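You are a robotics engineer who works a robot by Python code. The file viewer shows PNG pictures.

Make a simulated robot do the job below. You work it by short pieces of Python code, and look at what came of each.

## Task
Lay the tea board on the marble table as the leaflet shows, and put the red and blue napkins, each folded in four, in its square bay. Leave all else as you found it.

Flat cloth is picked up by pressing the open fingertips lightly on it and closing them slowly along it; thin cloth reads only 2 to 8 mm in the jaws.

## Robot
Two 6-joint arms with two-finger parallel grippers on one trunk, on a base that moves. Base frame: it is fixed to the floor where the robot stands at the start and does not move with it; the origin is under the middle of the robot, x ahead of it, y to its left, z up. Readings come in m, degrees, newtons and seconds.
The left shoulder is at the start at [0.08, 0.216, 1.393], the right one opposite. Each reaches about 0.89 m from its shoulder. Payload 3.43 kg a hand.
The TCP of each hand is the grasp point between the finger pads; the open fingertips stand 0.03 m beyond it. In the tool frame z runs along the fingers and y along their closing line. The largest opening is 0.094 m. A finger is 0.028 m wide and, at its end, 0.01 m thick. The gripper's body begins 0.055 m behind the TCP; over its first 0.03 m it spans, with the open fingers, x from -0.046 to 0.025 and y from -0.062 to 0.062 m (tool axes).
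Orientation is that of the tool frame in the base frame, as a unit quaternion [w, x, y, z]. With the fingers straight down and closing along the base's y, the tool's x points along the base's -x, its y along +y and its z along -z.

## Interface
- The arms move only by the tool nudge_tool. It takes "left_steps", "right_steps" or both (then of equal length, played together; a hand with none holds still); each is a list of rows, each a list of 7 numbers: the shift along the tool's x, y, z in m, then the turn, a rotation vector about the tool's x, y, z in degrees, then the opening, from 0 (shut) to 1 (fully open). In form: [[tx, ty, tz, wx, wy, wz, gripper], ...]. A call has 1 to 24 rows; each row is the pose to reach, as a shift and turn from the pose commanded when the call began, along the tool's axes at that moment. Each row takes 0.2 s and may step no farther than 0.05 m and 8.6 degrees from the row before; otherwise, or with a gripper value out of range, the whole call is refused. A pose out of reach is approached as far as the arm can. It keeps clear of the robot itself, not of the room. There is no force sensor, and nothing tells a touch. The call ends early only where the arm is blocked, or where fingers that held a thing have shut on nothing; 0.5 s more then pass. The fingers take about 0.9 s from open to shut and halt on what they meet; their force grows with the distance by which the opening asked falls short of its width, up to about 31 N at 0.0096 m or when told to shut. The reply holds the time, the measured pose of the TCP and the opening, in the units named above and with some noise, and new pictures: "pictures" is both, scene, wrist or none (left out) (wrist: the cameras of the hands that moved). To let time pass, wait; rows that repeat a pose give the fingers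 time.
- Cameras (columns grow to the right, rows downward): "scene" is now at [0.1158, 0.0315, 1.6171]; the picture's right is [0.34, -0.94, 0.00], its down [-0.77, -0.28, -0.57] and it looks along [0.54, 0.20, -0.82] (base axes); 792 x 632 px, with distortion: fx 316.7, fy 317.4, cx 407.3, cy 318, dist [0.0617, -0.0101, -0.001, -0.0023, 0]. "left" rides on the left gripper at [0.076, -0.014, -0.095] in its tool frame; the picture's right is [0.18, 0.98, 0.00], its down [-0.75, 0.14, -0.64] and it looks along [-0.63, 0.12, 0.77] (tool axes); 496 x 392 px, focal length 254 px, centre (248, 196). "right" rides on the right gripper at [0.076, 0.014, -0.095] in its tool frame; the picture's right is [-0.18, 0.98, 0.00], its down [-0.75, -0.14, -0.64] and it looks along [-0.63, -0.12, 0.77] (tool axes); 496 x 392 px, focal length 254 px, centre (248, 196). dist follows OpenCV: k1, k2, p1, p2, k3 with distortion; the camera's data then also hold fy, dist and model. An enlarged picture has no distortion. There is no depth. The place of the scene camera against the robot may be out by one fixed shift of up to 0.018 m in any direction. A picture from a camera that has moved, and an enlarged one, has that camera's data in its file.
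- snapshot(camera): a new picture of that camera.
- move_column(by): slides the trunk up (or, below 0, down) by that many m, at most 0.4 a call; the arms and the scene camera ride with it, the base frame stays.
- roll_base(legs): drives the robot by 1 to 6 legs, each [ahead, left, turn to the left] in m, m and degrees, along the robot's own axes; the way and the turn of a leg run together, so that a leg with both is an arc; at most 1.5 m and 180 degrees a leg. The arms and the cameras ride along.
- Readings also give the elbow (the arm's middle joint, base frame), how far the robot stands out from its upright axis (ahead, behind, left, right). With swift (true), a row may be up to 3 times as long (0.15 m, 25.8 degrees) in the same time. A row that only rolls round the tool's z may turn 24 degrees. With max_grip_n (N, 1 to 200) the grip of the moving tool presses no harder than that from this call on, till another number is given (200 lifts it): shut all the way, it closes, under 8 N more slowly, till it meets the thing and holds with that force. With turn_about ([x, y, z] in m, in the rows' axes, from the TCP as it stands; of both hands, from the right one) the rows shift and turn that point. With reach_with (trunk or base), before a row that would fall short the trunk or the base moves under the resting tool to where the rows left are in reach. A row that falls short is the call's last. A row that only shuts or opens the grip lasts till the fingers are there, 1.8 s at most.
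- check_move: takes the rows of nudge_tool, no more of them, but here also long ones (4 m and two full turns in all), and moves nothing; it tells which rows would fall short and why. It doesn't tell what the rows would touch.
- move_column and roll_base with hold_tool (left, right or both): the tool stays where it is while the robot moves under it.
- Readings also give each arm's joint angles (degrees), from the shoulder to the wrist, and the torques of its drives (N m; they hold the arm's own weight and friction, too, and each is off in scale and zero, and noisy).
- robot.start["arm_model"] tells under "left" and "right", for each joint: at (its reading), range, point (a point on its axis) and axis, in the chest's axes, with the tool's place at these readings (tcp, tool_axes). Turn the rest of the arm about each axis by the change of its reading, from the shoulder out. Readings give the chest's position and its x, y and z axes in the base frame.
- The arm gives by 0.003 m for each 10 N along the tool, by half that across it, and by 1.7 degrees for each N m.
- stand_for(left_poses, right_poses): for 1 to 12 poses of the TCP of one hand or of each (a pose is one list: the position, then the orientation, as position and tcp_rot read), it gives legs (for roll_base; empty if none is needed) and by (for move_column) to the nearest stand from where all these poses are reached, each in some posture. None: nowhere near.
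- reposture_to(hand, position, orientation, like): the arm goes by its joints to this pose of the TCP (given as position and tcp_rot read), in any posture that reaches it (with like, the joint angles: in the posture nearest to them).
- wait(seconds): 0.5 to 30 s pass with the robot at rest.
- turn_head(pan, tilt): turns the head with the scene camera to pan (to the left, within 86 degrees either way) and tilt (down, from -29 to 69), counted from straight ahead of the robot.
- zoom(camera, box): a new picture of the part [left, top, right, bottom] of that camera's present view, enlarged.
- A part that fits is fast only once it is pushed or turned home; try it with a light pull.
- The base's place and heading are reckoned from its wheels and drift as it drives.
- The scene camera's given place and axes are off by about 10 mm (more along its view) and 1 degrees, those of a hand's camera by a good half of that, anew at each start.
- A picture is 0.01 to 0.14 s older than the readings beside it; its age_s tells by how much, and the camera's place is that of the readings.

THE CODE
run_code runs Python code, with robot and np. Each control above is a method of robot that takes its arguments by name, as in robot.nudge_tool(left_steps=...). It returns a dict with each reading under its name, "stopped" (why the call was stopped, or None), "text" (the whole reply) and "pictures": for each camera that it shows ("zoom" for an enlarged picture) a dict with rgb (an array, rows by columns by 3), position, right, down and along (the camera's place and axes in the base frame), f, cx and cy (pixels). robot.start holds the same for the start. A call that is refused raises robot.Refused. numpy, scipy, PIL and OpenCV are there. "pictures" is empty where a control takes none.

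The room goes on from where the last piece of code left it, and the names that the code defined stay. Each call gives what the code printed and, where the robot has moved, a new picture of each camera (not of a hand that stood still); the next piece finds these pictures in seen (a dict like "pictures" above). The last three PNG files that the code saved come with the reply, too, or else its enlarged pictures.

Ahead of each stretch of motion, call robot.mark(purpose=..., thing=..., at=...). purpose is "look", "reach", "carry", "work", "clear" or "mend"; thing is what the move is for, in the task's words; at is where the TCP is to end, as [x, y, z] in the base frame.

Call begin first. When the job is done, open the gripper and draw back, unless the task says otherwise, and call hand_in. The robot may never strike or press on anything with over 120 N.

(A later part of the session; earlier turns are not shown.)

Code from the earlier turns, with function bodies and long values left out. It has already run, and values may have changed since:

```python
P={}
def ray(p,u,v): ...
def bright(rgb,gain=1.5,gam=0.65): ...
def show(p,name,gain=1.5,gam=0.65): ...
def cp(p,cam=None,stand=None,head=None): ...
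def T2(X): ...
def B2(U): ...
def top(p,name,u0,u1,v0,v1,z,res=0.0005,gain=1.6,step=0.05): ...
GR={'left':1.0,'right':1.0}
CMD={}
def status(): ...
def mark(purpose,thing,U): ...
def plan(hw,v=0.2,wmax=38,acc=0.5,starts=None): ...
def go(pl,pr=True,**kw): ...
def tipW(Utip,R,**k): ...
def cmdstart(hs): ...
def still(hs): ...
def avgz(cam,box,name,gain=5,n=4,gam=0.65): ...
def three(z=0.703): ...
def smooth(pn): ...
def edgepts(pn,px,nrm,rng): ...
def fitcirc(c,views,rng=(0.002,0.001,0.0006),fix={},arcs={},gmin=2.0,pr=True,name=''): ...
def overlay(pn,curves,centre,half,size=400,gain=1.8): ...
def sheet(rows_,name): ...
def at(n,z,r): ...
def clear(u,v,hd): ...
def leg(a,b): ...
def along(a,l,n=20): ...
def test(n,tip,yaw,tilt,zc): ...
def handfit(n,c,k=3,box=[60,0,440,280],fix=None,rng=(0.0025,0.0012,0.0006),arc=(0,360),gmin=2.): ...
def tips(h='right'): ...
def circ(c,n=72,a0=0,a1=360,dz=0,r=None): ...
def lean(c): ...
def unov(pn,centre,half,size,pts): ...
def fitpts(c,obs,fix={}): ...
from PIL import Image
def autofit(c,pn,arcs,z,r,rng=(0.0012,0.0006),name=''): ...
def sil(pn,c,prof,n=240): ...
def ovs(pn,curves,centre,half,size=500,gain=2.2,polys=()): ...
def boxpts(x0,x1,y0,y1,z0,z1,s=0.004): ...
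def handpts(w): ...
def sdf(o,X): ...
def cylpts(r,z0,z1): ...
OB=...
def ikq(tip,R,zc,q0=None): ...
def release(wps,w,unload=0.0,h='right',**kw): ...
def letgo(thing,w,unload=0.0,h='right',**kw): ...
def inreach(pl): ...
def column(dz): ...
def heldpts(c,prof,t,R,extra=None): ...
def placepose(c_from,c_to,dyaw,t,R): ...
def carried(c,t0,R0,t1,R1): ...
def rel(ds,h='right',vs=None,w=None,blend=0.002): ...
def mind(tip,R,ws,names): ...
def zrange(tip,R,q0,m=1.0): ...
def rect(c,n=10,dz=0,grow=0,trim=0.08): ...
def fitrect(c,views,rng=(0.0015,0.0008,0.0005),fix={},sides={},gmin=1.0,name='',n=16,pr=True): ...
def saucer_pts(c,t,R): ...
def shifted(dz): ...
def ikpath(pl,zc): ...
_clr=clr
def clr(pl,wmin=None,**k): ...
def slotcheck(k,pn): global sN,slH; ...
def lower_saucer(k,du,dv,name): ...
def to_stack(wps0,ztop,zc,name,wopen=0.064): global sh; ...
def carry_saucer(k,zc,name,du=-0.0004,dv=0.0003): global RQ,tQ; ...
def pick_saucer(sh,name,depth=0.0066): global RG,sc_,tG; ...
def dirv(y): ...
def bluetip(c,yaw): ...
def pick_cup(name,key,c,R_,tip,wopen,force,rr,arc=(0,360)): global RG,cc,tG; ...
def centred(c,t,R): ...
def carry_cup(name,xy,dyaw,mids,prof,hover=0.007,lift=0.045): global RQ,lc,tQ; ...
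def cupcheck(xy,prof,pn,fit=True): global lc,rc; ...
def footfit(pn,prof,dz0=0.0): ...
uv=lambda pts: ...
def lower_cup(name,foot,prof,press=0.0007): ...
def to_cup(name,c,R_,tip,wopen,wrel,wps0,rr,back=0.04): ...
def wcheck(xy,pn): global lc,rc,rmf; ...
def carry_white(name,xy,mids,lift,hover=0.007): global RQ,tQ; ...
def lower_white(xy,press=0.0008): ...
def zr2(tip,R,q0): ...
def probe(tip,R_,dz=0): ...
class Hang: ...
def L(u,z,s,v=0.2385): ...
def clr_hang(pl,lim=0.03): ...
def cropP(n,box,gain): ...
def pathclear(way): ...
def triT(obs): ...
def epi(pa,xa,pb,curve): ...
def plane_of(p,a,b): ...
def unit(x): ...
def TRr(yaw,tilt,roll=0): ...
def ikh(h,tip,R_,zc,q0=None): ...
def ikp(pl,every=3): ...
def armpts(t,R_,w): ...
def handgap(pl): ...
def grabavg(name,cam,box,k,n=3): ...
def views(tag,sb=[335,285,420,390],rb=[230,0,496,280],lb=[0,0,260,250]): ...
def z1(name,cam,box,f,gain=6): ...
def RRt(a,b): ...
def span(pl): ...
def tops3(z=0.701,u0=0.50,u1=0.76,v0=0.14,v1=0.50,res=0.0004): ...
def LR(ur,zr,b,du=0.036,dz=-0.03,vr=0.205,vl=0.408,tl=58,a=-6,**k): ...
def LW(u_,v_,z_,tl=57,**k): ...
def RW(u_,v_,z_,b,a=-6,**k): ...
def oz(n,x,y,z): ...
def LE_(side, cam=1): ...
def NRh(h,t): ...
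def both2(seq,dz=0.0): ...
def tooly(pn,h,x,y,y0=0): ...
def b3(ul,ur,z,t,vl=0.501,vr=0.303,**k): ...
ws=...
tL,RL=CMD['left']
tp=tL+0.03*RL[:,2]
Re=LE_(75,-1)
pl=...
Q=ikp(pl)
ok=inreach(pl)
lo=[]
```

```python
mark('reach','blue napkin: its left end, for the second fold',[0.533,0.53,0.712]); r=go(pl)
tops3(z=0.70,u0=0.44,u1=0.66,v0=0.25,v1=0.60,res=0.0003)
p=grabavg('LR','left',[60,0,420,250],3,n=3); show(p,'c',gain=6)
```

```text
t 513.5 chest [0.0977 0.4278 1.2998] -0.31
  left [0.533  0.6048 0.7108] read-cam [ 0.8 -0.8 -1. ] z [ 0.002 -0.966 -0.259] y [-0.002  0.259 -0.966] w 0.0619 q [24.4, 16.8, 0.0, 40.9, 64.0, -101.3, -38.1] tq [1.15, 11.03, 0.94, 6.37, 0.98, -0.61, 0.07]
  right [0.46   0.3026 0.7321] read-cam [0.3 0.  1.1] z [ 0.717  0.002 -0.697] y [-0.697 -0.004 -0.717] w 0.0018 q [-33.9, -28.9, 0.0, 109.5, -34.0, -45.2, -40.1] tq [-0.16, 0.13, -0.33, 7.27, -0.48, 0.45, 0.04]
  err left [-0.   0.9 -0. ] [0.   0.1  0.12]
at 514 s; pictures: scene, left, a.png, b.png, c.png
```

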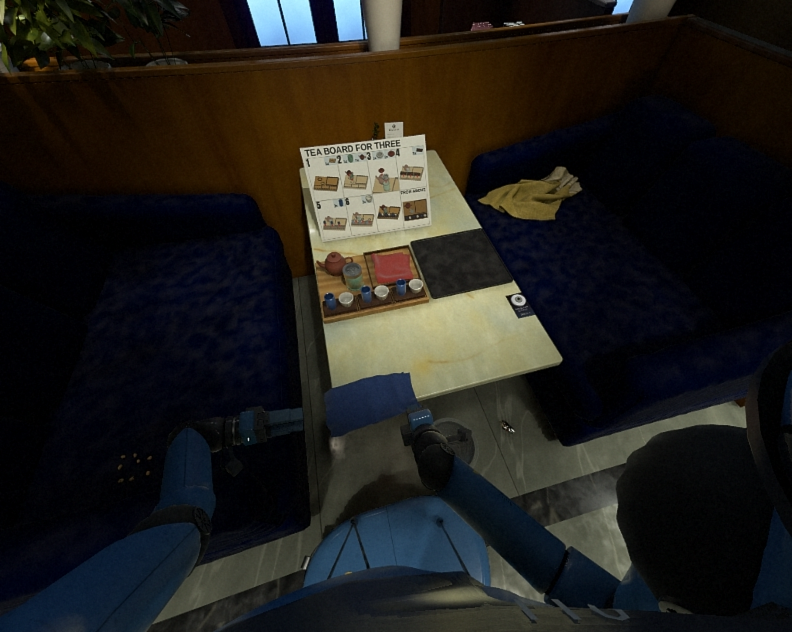

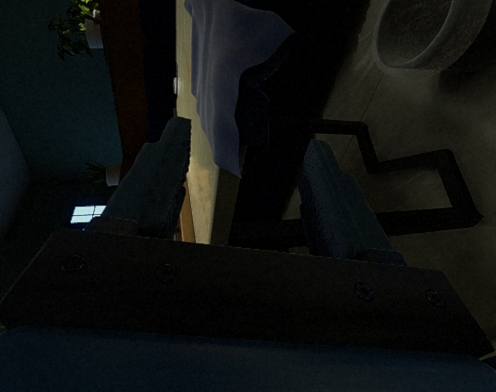

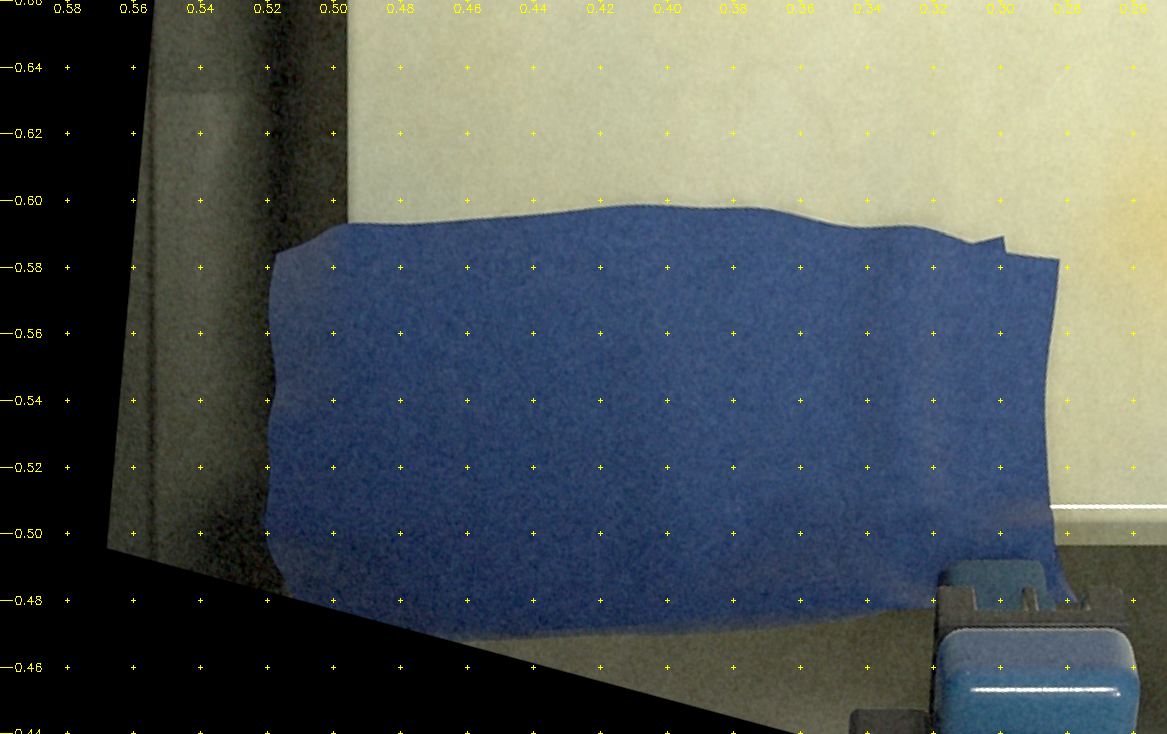

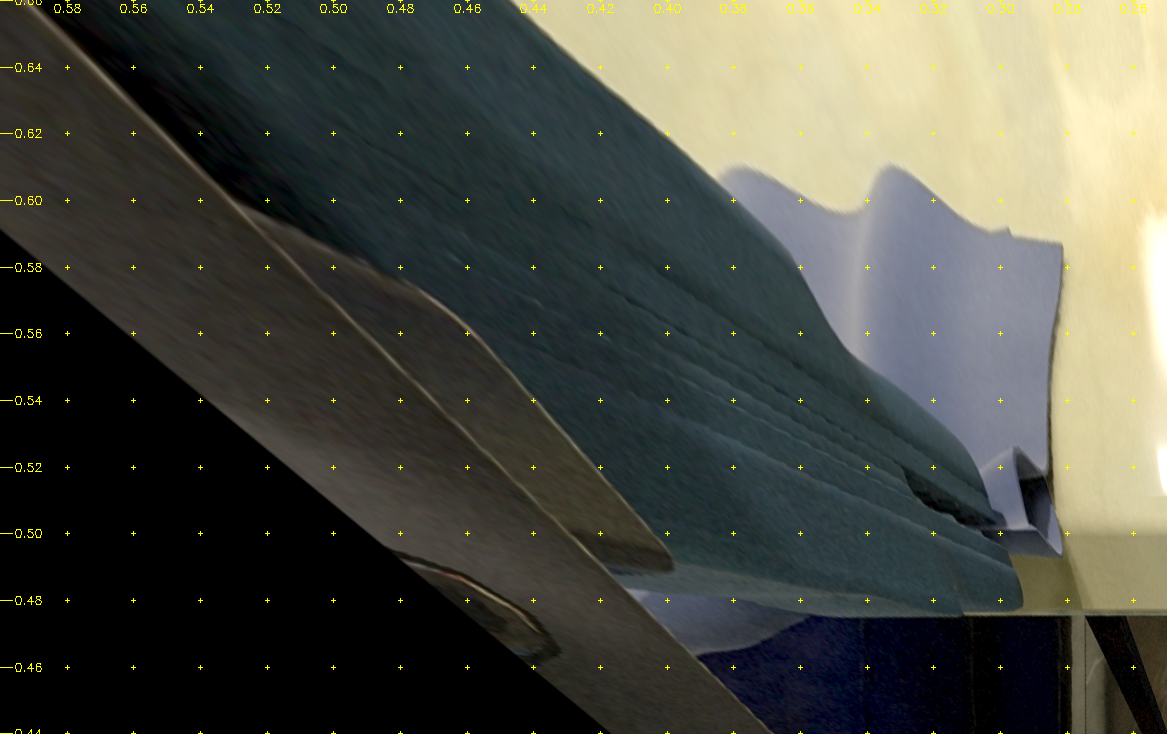

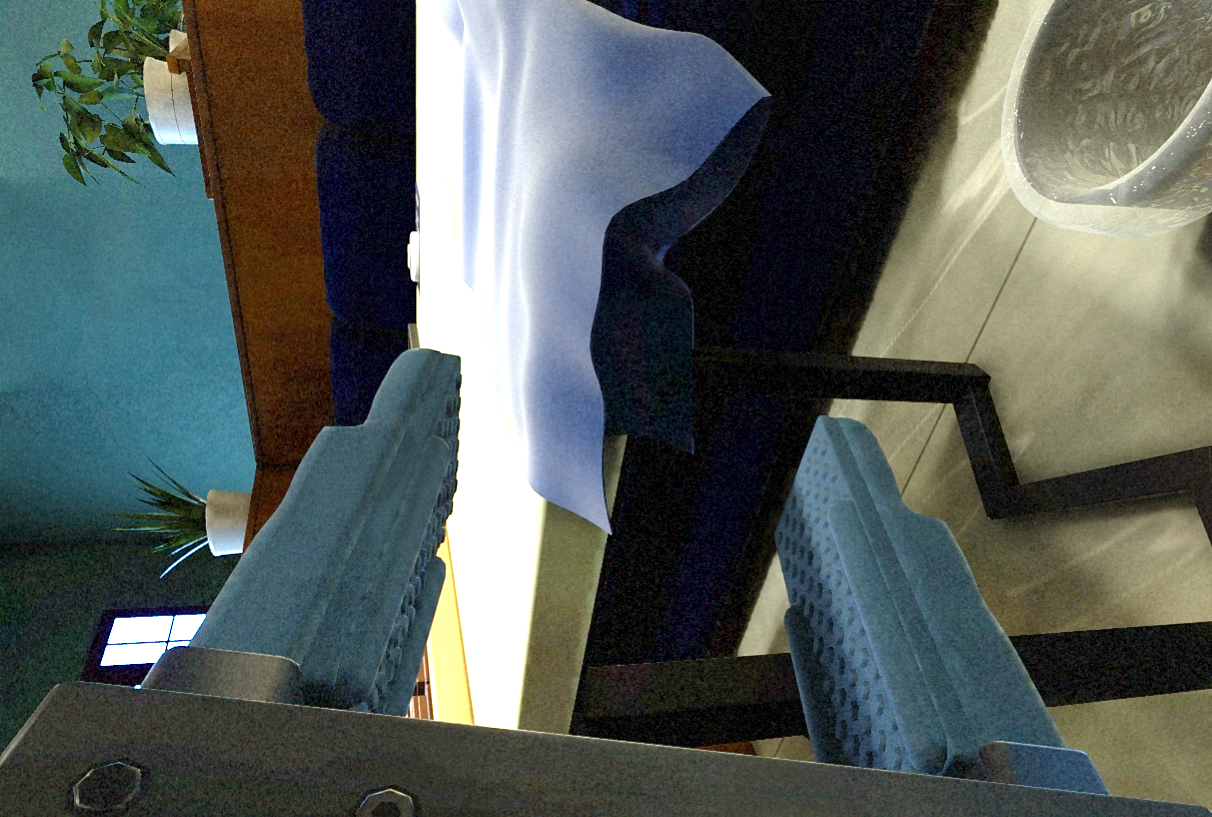

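```python
def onv(n,x,y,v_):
    o,d=ray(cp(n),x,y); o,d=T2(o),T2(d); return (o+d*(v_-o[1])/d[1]).round(4)
print('top edge',[onv('LR',x,y,0.518).tolist() for x,y in [(610,533),(603,410),(591,340),(608,225),(690,178),(768,97)]])
for v_ in (0.502,0.512,0.522): print('lower edge',v_,[onv('LR',x,y,v_).tolist() for x,y in [(693,453),(693,350),(690,295),(663,257),(720,200)]])
print('slab bottom',[onv('LR',x,y,0.496).tolist() for x,y in [(625,440),(600,560),(570,730)]],'top',[onv('LR',x,y,0.496).tolist() for x,y in [(545,505),(520,725)]])
p=grabavg('SR','scene',[305,365,425,445],6,n=2); Image.fromarray(bright(p['rgb'],5,0.65)).resize((int(p['rgb'].shape[1]*2),int(p['rgb'].shape[0]*2)),Image.BICUBIC).save('a.png')
```

```text
top edge [[0.5971, 0.518, 0.6821], [0.5561, 0.518, 0.6908], [0.5372, 0.518, 0.6969], [0.5104, 0.518, 0.6969], [0.4989, 0.518, 0.68], [0.4817, 0.518, 0.6665]]
lower edge 0.502 [[0.5787, 0.502, 0.6542], [0.5453, 0.502, 0.6625], [0.5301, 0.502, 0.6671], [0.5211, 0.502, 0.6767], [0.5063, 0.502, 0.6649]]
lower edge 0.512 [[0.5725, 0.512, 0.6592], [0.5408, 0.512, 0.667], [0.5265, 0.512, 0.6713], [0.518, 0.512, 0.6804], [0.504, 0.512, 0.6692]]
lower edge 0.522 [[0.5663, 0.522, 0.6641], [0.5364, 0.522, 0.6715], [0.5228, 0.522, 0.6756], [0.5148, 0.522, 0.6841], [0.5016, 0.522, 0.6736]]
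slab bottom [[0.5781, 0.496, 0.675], [0.6261, 0.496, 0.6755], [0.7207, 0.496, 0.6742]] top [[0.6024, 0.496, 0.6975], [0.7139, 0.496, 0.6962]]
at 514 s; pictures: a.png
```

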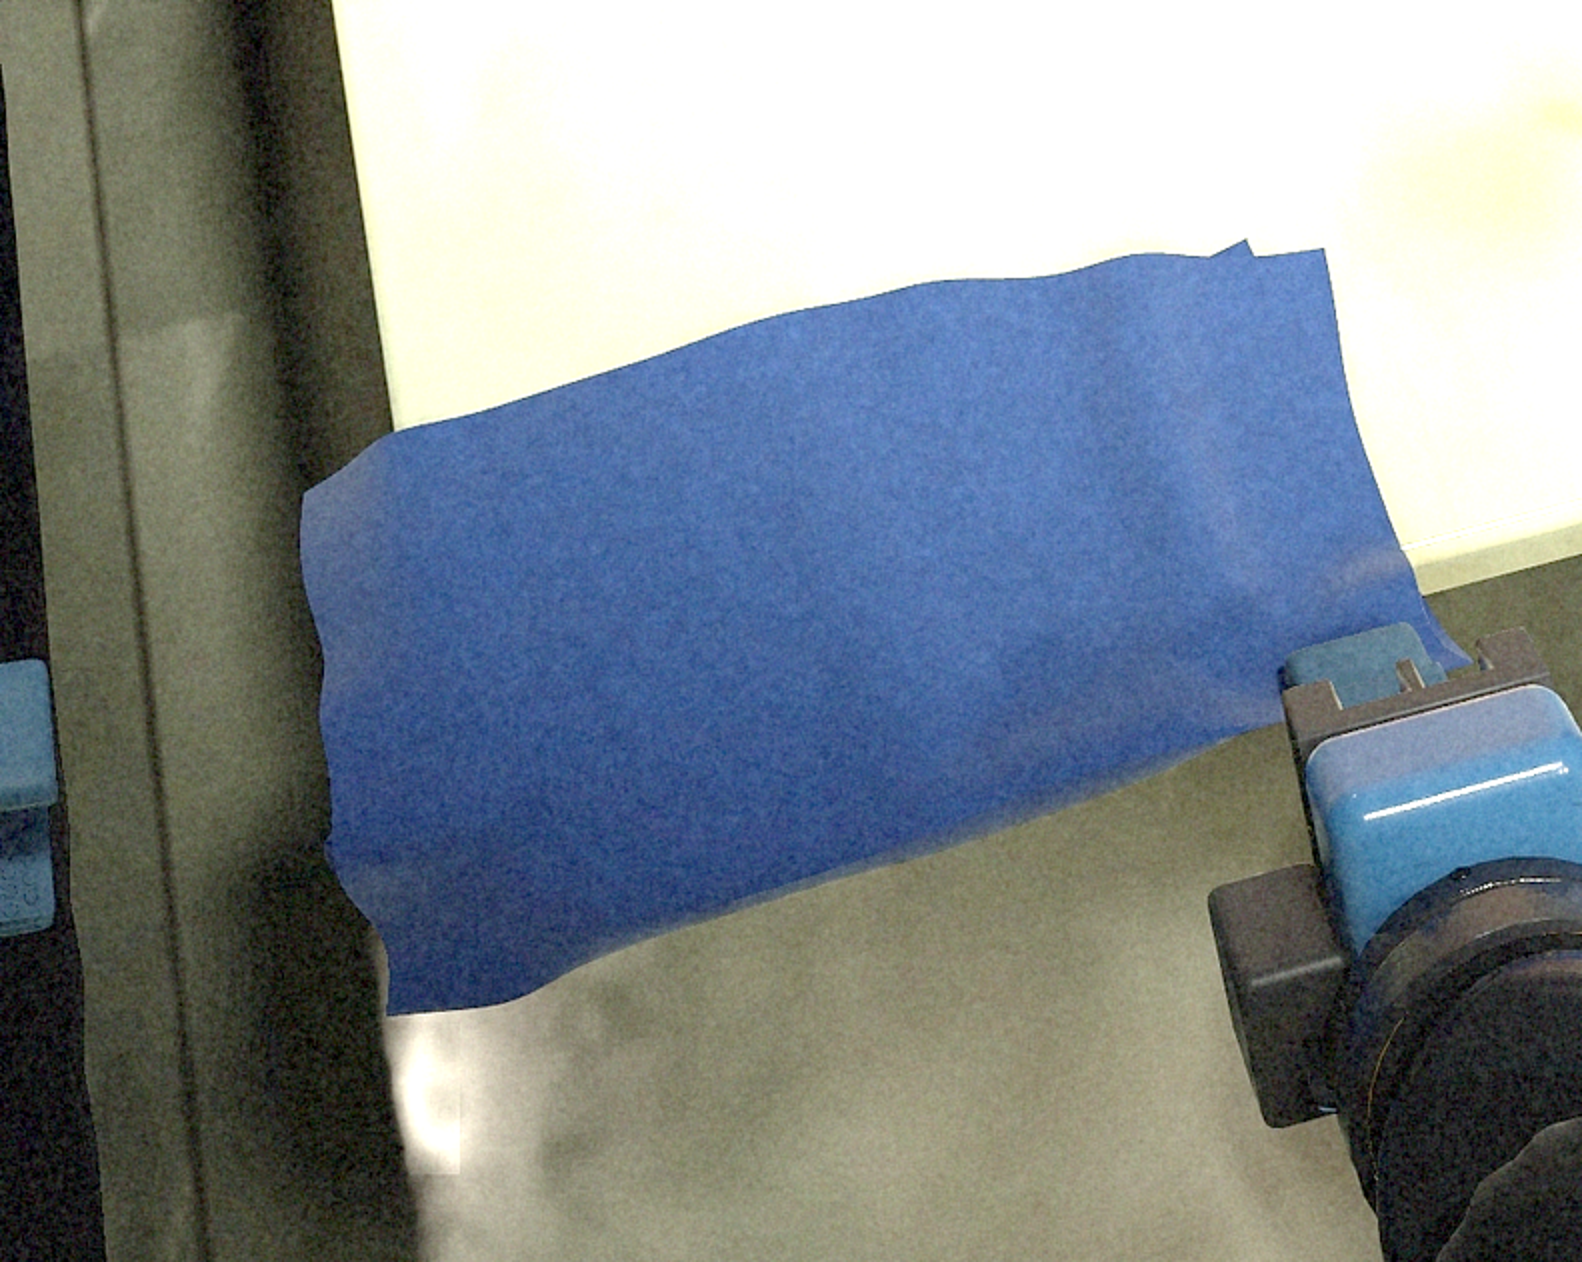

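```python
yv=Re[:,1]
def PL(v_,z_,w,**k): return tipW(np.array([0.534,v_,z_])-w/2*yv,Re,w=w,**k)
pl=plan({'left':[PL(0.535,0.648,0.072,v=0.08,blend=0.012),PL(0.478,0.646,0.072,v=0.06,blend=0.002),PL(0.480,0.657,0.066,v=0.03,blend=0.002),PL(0.5015,0.669,0.054,v=0.035,blend=0.002),PL(0.502,0.70,0.024,v=0.035,blend=0.002),PL(0.5005,0.707,0.013,v=0.02)]},acc=0.3,starts=cmdstart(['left']))
t,R_,w=pl['path']['left'][-1]; pl['path']['left']+=[(t-[0,0,0.001],R_,0.0)]
OBsave=OB['table']; OB['table']=('b',0.505,1.6,-0.15,0.496,0.675,0.6987)
ikp(pl); _clr(pl,h='left',lim=0.02,sub=6); print([np.r_[(p[0]+0.03*p[1][:,2]+p[2]/2*yv)[1:],p[2]].round(3).tolist() for p in pl['path']['left']])
if inreach(pl):
    mark('reach','blue napkin: its left end, for the second fold',pl['path']['left'][-1][0]); r=go(pl)
    p=grabavg('LR','left',[130,0,400,250],4,n=3); show(p,'c',gain=6); z1('SR','scene',[300,360,420,456],'a',5)
```

```text
left 18 rows; worst e 0.0 max step [2, 1, 0, 3, 2, 3, 2] min|J6| 88.0 end [13, 10, 0, 53, 71, -94, -29] J7 -40.0 -29.0 J5 64.0 73.0
  clear: [('table', 'fp', 5.6, 14.166666666666666), ('table', 'fm', 13.9, 18.0)]
[[0.578, 0.67, 0.063], [0.564, 0.663, 0.066], [0.55, 0.656, 0.069], [0.536, 0.65, 0.071], [0.524, 0.648, 0.072], [0.512, 0.647, 0.072], [0.5, 0.647, 0.072], [0.489, 0.646, 0.072], [0.478, 0.647, 0.071], [0.48, 0.655, 0.067], [0.485, 0.66, 0.063], [0.491, 0.663, 0.06], [0.497, 0.666, 0.057], [0.502, 0.673, 0.05], [0.502, 0.685, 0.038], [0.502, 0.698, 0.026], [0.5, 0.707, 0.013], [0.499, 0.712, 0.0]]
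t 517.7 chest [0.0975 0.4279 1.2998] -0.31
  left [0.5334 0.5283 0.7199] read-cam [ 0.6 -0.8 -1.1] z [ 0.    -0.964 -0.264] y [-0.005  0.264 -0.964] w 0.0061 q [13.3, 9.8, 0.0, 53.4, 70.4, -94.4, -29.2] tq [1.14, 10.74, 0.87, 6.45, 1.18, -0.55, 0.07]
  right [0.46   0.3025 0.7321] read-cam [0.2 0.1 1.2] z [ 0.717  0.002 -0.697] y [-0.697 -0.003 -0.717] w 0.0018 q [-33.9, -28.9, 0.0, 109.5, -34.0, -45.3, -40.1] tq [-0.1, 0.01, -0.34, 7.26, -0.5, 0.46, 0.05]
  err left [-0.7  0.4 -0.3] [0.38 0.26 0.08]
at 528 s; pictures: scene, left, c.png, a.png
```

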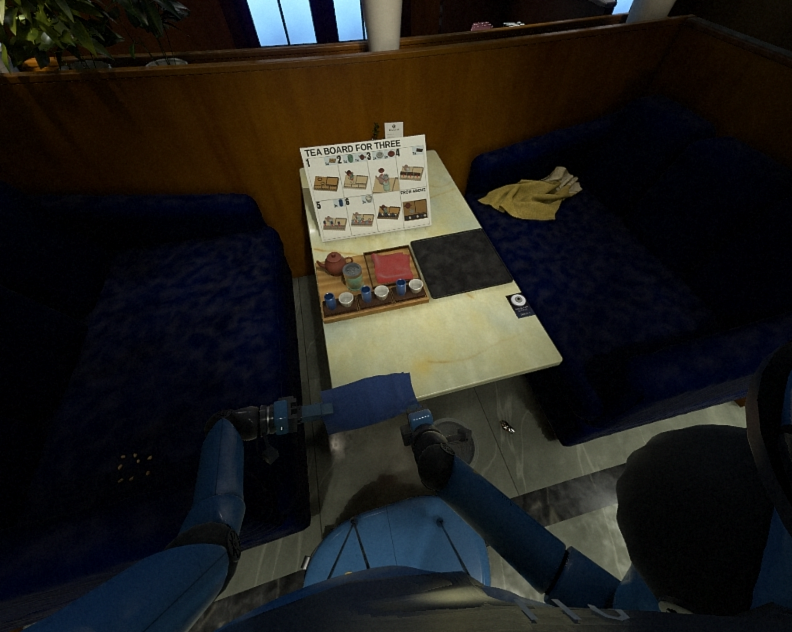

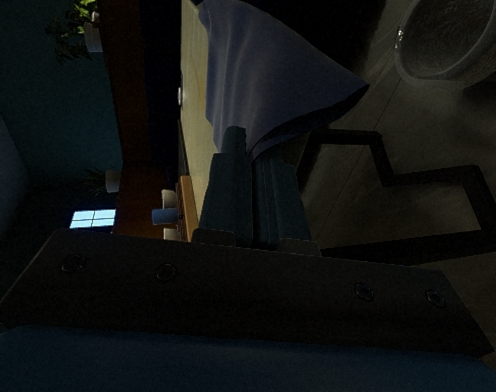

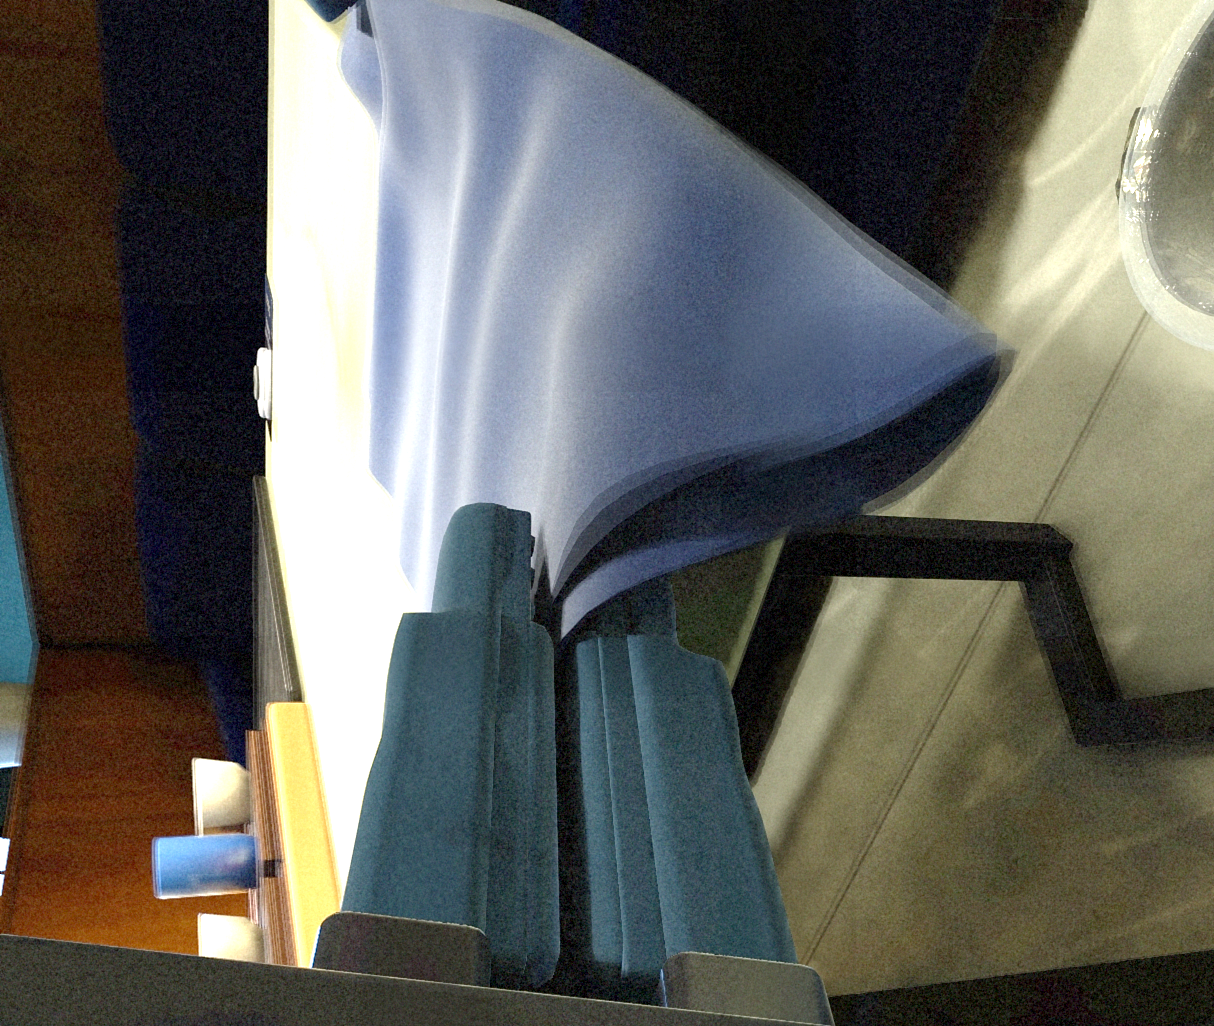

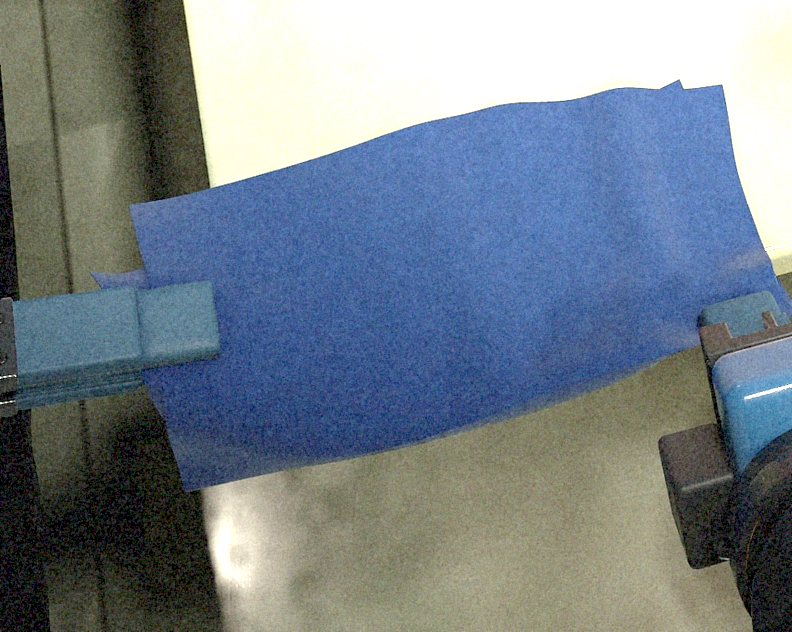

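```python
tR,RR=CMD['right']; tpR=tR+0.03*RR[:,2]
Rq=TRr(8,72,-90)
def LF(v_,z_,s,u_=0.535,**k): return tipW([u_,v_,z_],LE_(s,-1),**k)
hw={'left':[LF(0.492,0.726,70,v=0.03,blend=0.004),LF(0.476,0.745,58,v=0.06,blend=0.012),LF(0.43,0.770,32,v=0.07,blend=0.02),LF(0.38,0.770,8,v=0.07,blend=0.02),LF(0.342,0.747,-7,v=0.06,blend=0.015),LF(0.320,0.720,-14,v=0.04)],
    'right':[tipW(tpR+0.014*RR[:,1]-[0.003,0,0],RR,w=0.042),tipW(tpR+[-0.042,0,-0.004],RR,w=0.045),tipW([0.43,0.305,0.703],TRr(3,55,-90),w=0.05),tipW([0.425,0.31,0.70],TRr(6,66,-90),w=0.055),tipW([0.425,0.315,0.70],Rq,w=0.06),tipW([0.425,0.315,0.70],Rq,w=0.06)]}
pl=plan(hw,acc=0.25,wmax=30,starts=cmdstart(['left','right']))
Q=ikp(pl); handgap(pl); clr(pl); _clr(pl,h='left',lim=0.02); print(inreach(pl)); print(Q['right'][::3].astype(int))
```

```text
left 25 rows; worst e 0.0 max step [5, 3, 0, 7, 6, 2, 6] min|J6| 90.0 end [-47, 29, 0, 59, -10, -98, 46] J7 -29.2 46.0 J5 -10.0 70.4
  right 25 rows; worst e 0.0 max step [3, 2, 0, 2, 5, 2, 6] min|J6| 44.0 end [-69, -33, 0, 90, -90, -56, 28] J7 -40.1 28.0 J5 -90.0 -34.0
  hands gap (0.075, 24)
  clear: []
  clear: [('table', 'fp', 6.5, 0.0), ('table', 'fm', 13.9, 0.0)]
right hand would fall short: row 16, 17, 18, 19, 20, 21, 22, 23, 24 (row 16: the arm would meet the robot's body; short by 0.004 m and 4.0 degrees; no clear posture reaches the last pose from here; it does with the base 0.071 m ahead and 0.071 to the left; it does with the tool turned by [-5.0, 14.0, 0.0] degrees about the base axes; with reach_with the robot looks for a place from which the rows are in reach)
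False
[[-33 -28   0 109 -34 -45 -40]
 [-36 -30   0 108 -37 -44 -35]
 [-44 -34   0 110 -42 -48 -26]
 [-50 -35   0 107 -53 -46 -13]
 [-57 -36   0 103 -67 -47   3]
 [-64 -35   0  97 -79 -51  17]
 [-68 -34   0  92 -86 -55  25]
 [-69 -34   0  90 -90 -56  28]
 [-69 -33   0  90 -90 -56  28]]
at 531 s; pictures: scene
```

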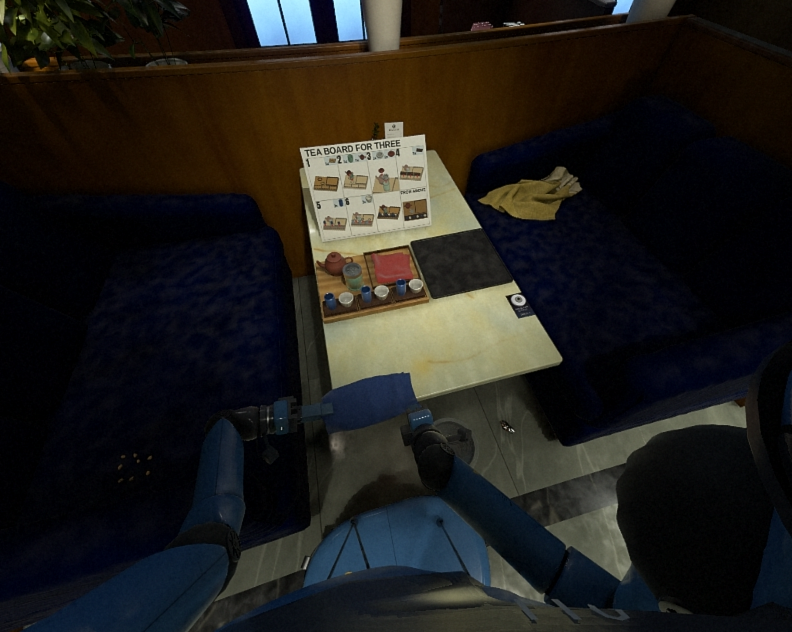

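```python
for tp,R_ in [([0.435,0.30,0.705],TRr(3,55,-90)),([0.44,0.32,0.70],TRr(5,60,-90)),([0.45,0.345,0.69],TRr(0,62,-90)),([0.46,0.345,0.685],TRr(0,70,-90)),([0.50,0.345,0.705],TRr(0,70,-90)),([0.50,0.345,0.705],TRr(0,78,-90)),([0.52,0.345,0.68],TRr(0,75,-90))]:
    print(tp,probe(tp,R_),ikh('right',tp,R_,1.30,[-50,-25,0,90,-80,-50,20])[0])
Rq=TRr(3,55,-90)
hw['right']=[tipW(tpR+0.014*RR[:,1]-[0.003,0,0],RR,w=0.042),tipW(tpR+[-0.042,0,-0.004],RR,w=0.045),tipW([0.435,0.303,0.706],TRr(2,51,-90),w=0.05),tipW([0.435,0.303,0.705],Rq,w=0.055),tipW([0.435,0.303,0.705],Rq,w=0.055),tipW([0.435,0.303,0.705],Rq,w=0.055)]
pl=plan(hw,acc=0.25,wmax=30,starts=cmdstart(['left','right']))
Q=ikp(pl); handgap(pl); print(inreach(pl))
```

```text
[0.435, 0.3, 0.705] ok [-50. -36.   0. 106. -60. -43.  -7.]
[0.44, 0.32, 0.7] ok [-56. -33.   0. 100. -70. -45.   4.]
[0.45, 0.345, 0.69] the arm would meet the robot's body; short by 0.004 m and 1.0 degre [-64. -27.   0.  93. -71. -57.  11.]
[0.46, 0.345, 0.685] the arm would meet the robot's body; short by 0.006 m and 2.0 degre [-65. -24.   0.  84. -83. -59.  23.]
[0.5, 0.345, 0.705] ok [-52. -23.   0.  88. -85. -48.  16.]
[0.5, 0.345, 0.705] ok [-55. -20.   0.  80. -98. -54.  29.]
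[0.52, 0.345, 0.68] ok [ -49.  -17.    0.   75. -100.  -47.   31.]
  left 25 rows; worst e 0.0 max step [5, 3, 0, 7, 6, 2, 6] min|J6| 90.0 end [-47, 29, 0, 59, -10, -98, 46] J7 -29.2 46.0 J5 -10.0 70.4
  right 25 rows; worst e 0.0 max step [3, 1, 0, 1, 2, 2, 4] min|J6| 44.0 end [-51, -36, 0, 105, -60, -44, -7] J7 -40.1 -7.0 J5 -60.0 -34.0
  hands gap (0.036, 24)
True
at 539 s; pictures: scene
```

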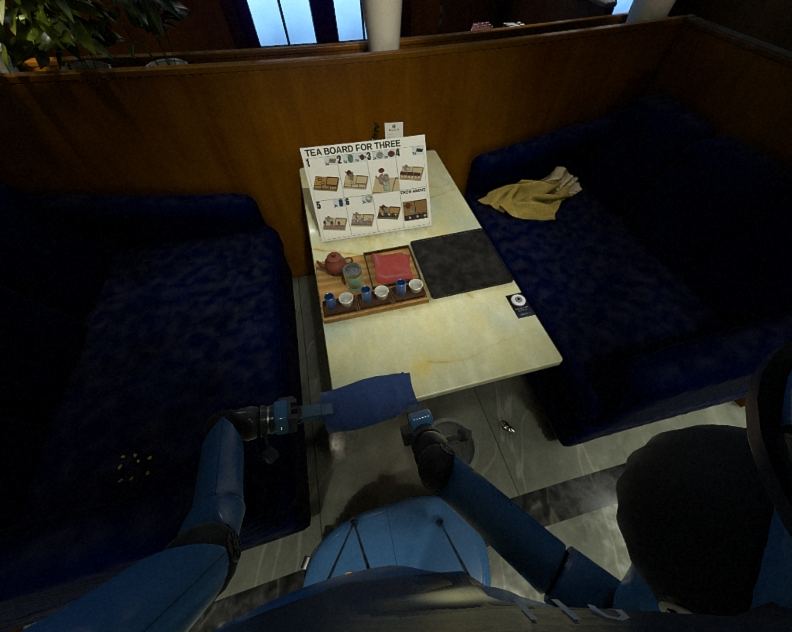

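```python
Rq=TRr(3,57,-90); wq=[0.425,0.28,0.688]
hw['right']=[tipW(tpR+0.014*RR[:,1]-[0.003,0,0],RR,w=0.042),tipW(tpR+[-0.042,0,-0.004],RR,w=0.045),tipW([0.428,0.29,0.696],TRr(2,52,-90),w=0.05),tipW(wq,Rq,w=0.055),tipW(wq,Rq,w=0.055),tipW(wq,Rq,w=0.055)]
pl=plan(hw,acc=0.25,wmax=30,starts=cmdstart(['left','right']))
Q=ikp(pl); handgap(pl)
def quick(z=0.705):
    s=grabavg('S_','scene',[320,355,430,445],6,n=1); top(cp('S_'),'a',0.44,0.64,0.24,0.48,z,res=0.00025,gain=4,step=0.02)
    z1('R_','right',[80,0,400,253],'b',5); z1('L_','left',[40,0,456,329],'c',7)
if inreach(pl):
    mark('work','blue napkin: second fold',pl['path']['left'][-1][0]); r=go(pl); quick()
```

```text
left 25 rows; worst e 0.0 max step [5, 3, 0, 7, 6, 2, 6] min|J6| 90.0 end [-47, 29, 0, 59, -10, -98, 46] J7 -29.2 46.0 J5 -10.0 70.4
  right 25 rows; worst e 0.0 max step [3, 2, 0, 1, 3, 2, 4] min|J6| 39.0 end [-48, -37, 0, 101, -69, -39, 2] J7 -40.1 2.0 J5 -69.0 -34.0
  hands gap (0.059, 24)
t 548.2 chest [0.0977 0.4275 1.2998] -0.31
  left [0.5336 0.3135 0.749 ] read-cam [ 1.2 -0.9 -1. ] z [ 0.002  0.242 -0.97 ] y [-0.003  0.97   0.242] w 0.0061 q [-46.6, 28.4, 0.0, 58.9, -9.6, -97.5, 46.4] tq [1.05, 15.77, 0.78, 8.37, -0.12, -0.1, 0.07]
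  right [0.4    0.278  0.7048] read-cam [0.1 0.1 1.1] z [ 0.835  0.049 -0.548] y [-0.548 -0.026 -0.836] w 0.0544 q [-47.6, -37.6, 0.0, 101.8, -68.3, -38.8, 1.1] tq [0.01, -3.61, -0.26, 6.25, -0.65, -0.07, 0.06]
  err left [-1.4  0.8 -0.3] [ 0.   -0.1   0.11]
  err right [ 0.2 -0.6  0.4] [0.27 0.27 0.16]
at 552 s; pictures: scene, right, left, a.png, b.png, c.png
```

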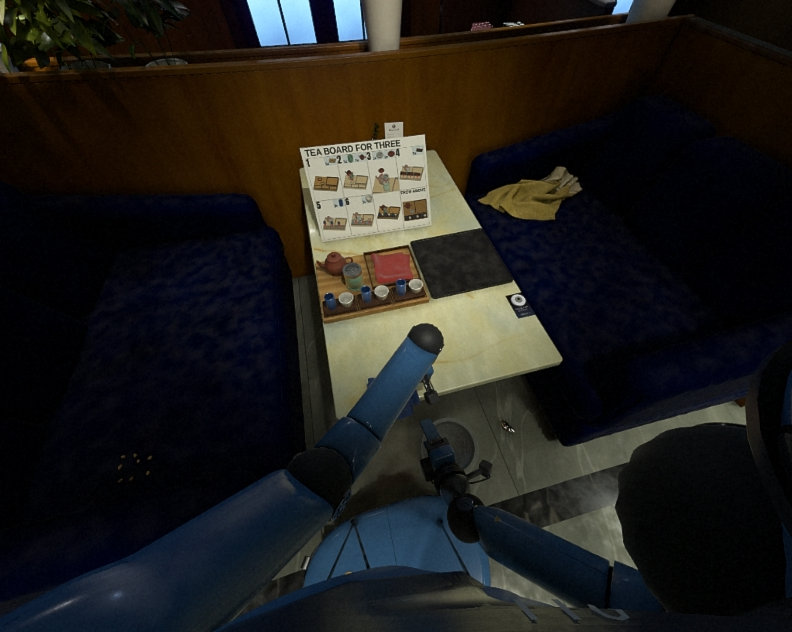

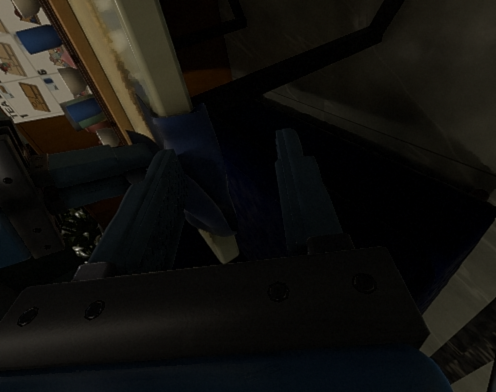

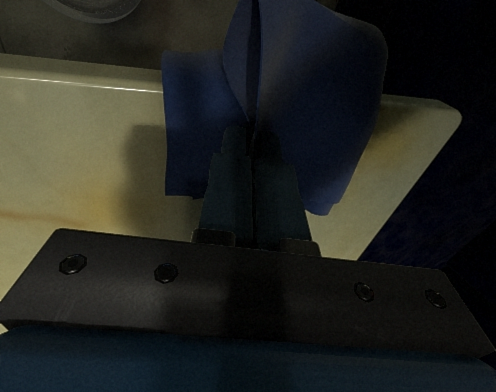

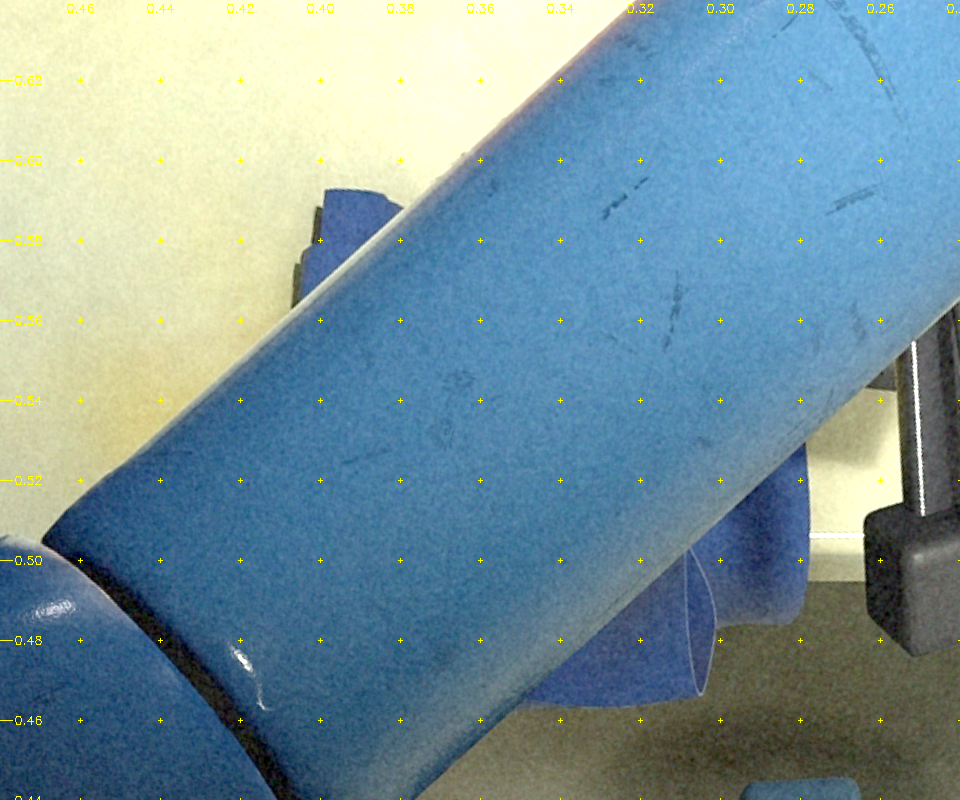

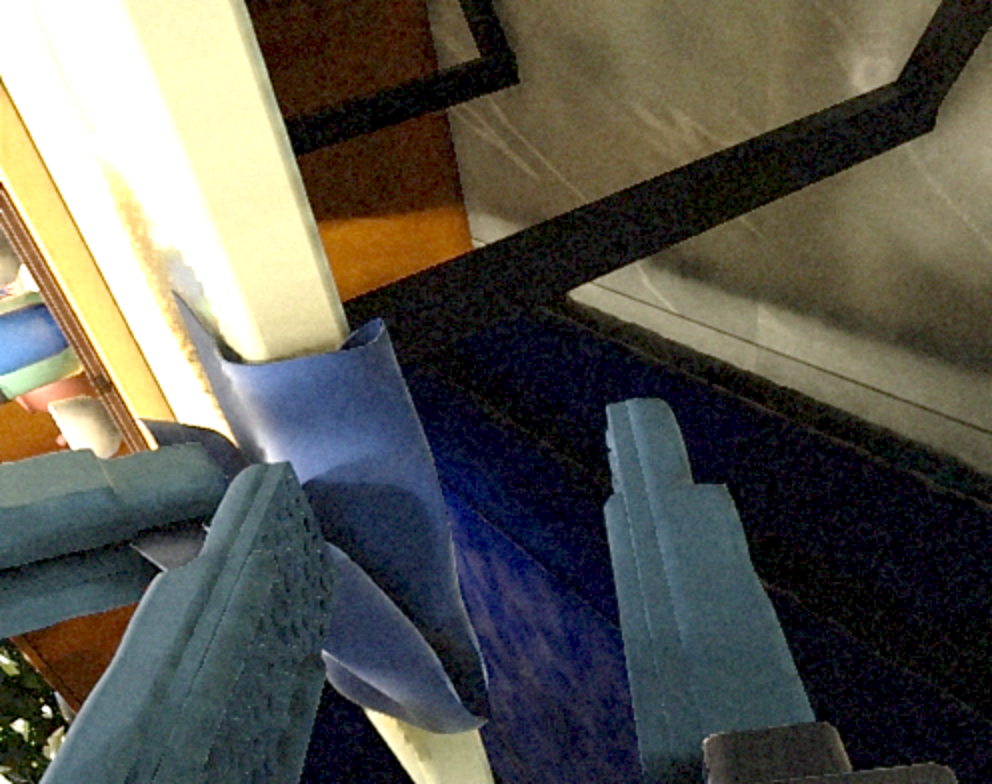

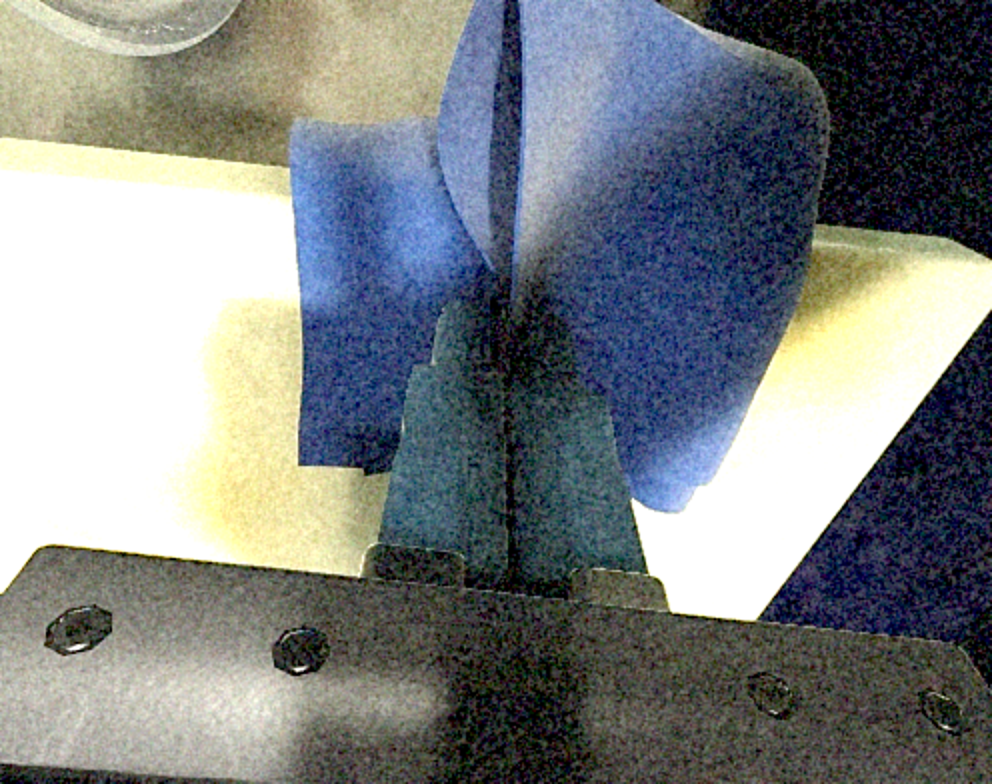

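```python
import inspect
status()
print(CMD,GR)
print({k:v for k,v in OB.items()})
```

```text
t 548.2 chest [0.0977 0.4275 1.2998] -0.31
  left [0.5337 0.3135 0.7489] read-cam [ 1.1 -1.  -0.9] z [ 0.002  0.242 -0.97 ] y [-0.003  0.97   0.242] w 0.0061 q [-46.6, 28.4, 0.0, 58.9, -9.6, -97.5, 46.4] tq [1.05, 15.77, 0.78, 8.37, -0.12, -0.1, 0.07]
  right [0.4    0.278  0.7048] read-cam [0.1 0.1 1.1] z [ 0.835  0.049 -0.548] y [-0.548 -0.026 -0.836] w 0.0544 q [-47.6, -37.6, 0.0, 101.8, -68.3, -38.8, 1.1] tq [0.01, -3.61, -0.26, 6.25, -0.65, -0.07, 0.06]
{'left': (array([0.535 , 0.3127, 0.7491]), array([[-1.    ,  0.    , -0.    ],
       [-0.    ,  0.9703,  0.2419],
       [ 0.    ,  0.2419, -0.9703]])), 'right': (array([0.3999, 0.2787, 0.7043]), array([[ 0.0523, -0.5439,  0.8375],
       [-0.9986, -0.0285,  0.0439],
       [-0.    , -0.8387, -0.5446]]))} {'left': 0.0, 'right': 0.5851063829787234}
{'table': ('b', 0.505, 1.6, -0.15, 0.496, 0.675, 0.6987), 'trayfloor': ('b', 0.811, 1.088, -0.143, 0.141, 0.69, 0.7034), 'trayN': ('b', 0.811, 0.817, -0.143, 0.141, 0.69, 0.712), 'trayF': ('b', 1.082, 1.089, -0.143, 0.141, 0.69, 0.712), 'trayL': ('b', 0.811, 1.088, 0.135, 0.142, 0.69, 0.712), 'trayR': ('b', 0.811, 1.088, -0.144, -0.137, 0.69, 0.712), 'board': ('b', 0.806, 1.055, 0.157, 0.49, 0.69, 0.721), 'bayN': ('b', 0.886, 0.891, 0.16, 0.324, 0.7, 0.734), 'bayF': ('b', 1.045, 1.05, 0.16, 0.323, 0.7, 0.734), 'bayL': ('b', 0.886, 1.05, 0.318, 0.323, 0.7, 0.734), 'bayR': ('b', 0.886, 1.05, 0.16, 0.165, 0.7, 0.734), 'leaflet': ('b', 1.145, 1.3, 0.03, 0.5, 0.69, 1.0), 'green': ('c', 0.9222, 0.375, 0.029, 0.721, 0.7925), 'pot': ('c', 1.0036, 0.4225, 0.036, 0.721, 0.7766), 'spout': ('c', 1.0036, 0.472, 0.01, 0.733, 0.777), 'handle': ('c', 1.0036, 0.376, 0.013, 0.738, 0.773), 'lid':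 ('c', 1.0026, 0.4225, 0.0236, 0.7766, 0.785), 'knob': ('c', 1.0026, 0.4225, 0.007, 0.7766, 0.7966), 's1': ('b', 0.8173, 0.8713, 0.3845, 0.4825, 0.721, 0.732), 's2': ('b', 0.8171, 0.8711, 0.276, 0.374, 0.721, 0.732), 's3': ('b', 0.8164, 0.8704, 0.1665, 0.2645, 0.721, 0.732), 'B1': ('c', 0.8442, 0.4582, 0.015, 0.7288, 0.7788), 'B2': ('c', 0.8437, 0.3496, 0.015, 0.7288, 0.7788), 'B3': ('c', 0.8438, 0.2399, 0.015, 0.7288, 0.7788), 'W1': ('c', 0.844, 0.411, 0.0221, 0.7288, 0.7588), 'W2': ('c', 0.8437, 0.3017, 0.0221, 0.7288, 0.7588), 'W3': ('c', 0.843, 0.1917, 0.0221, 0.7288, 0.7588)}
at 556 s; pictures: none, as the robot has not moved
```

```python
quick()
```

```text
at 558 s; pictures: a.png, b.png, c.png
```

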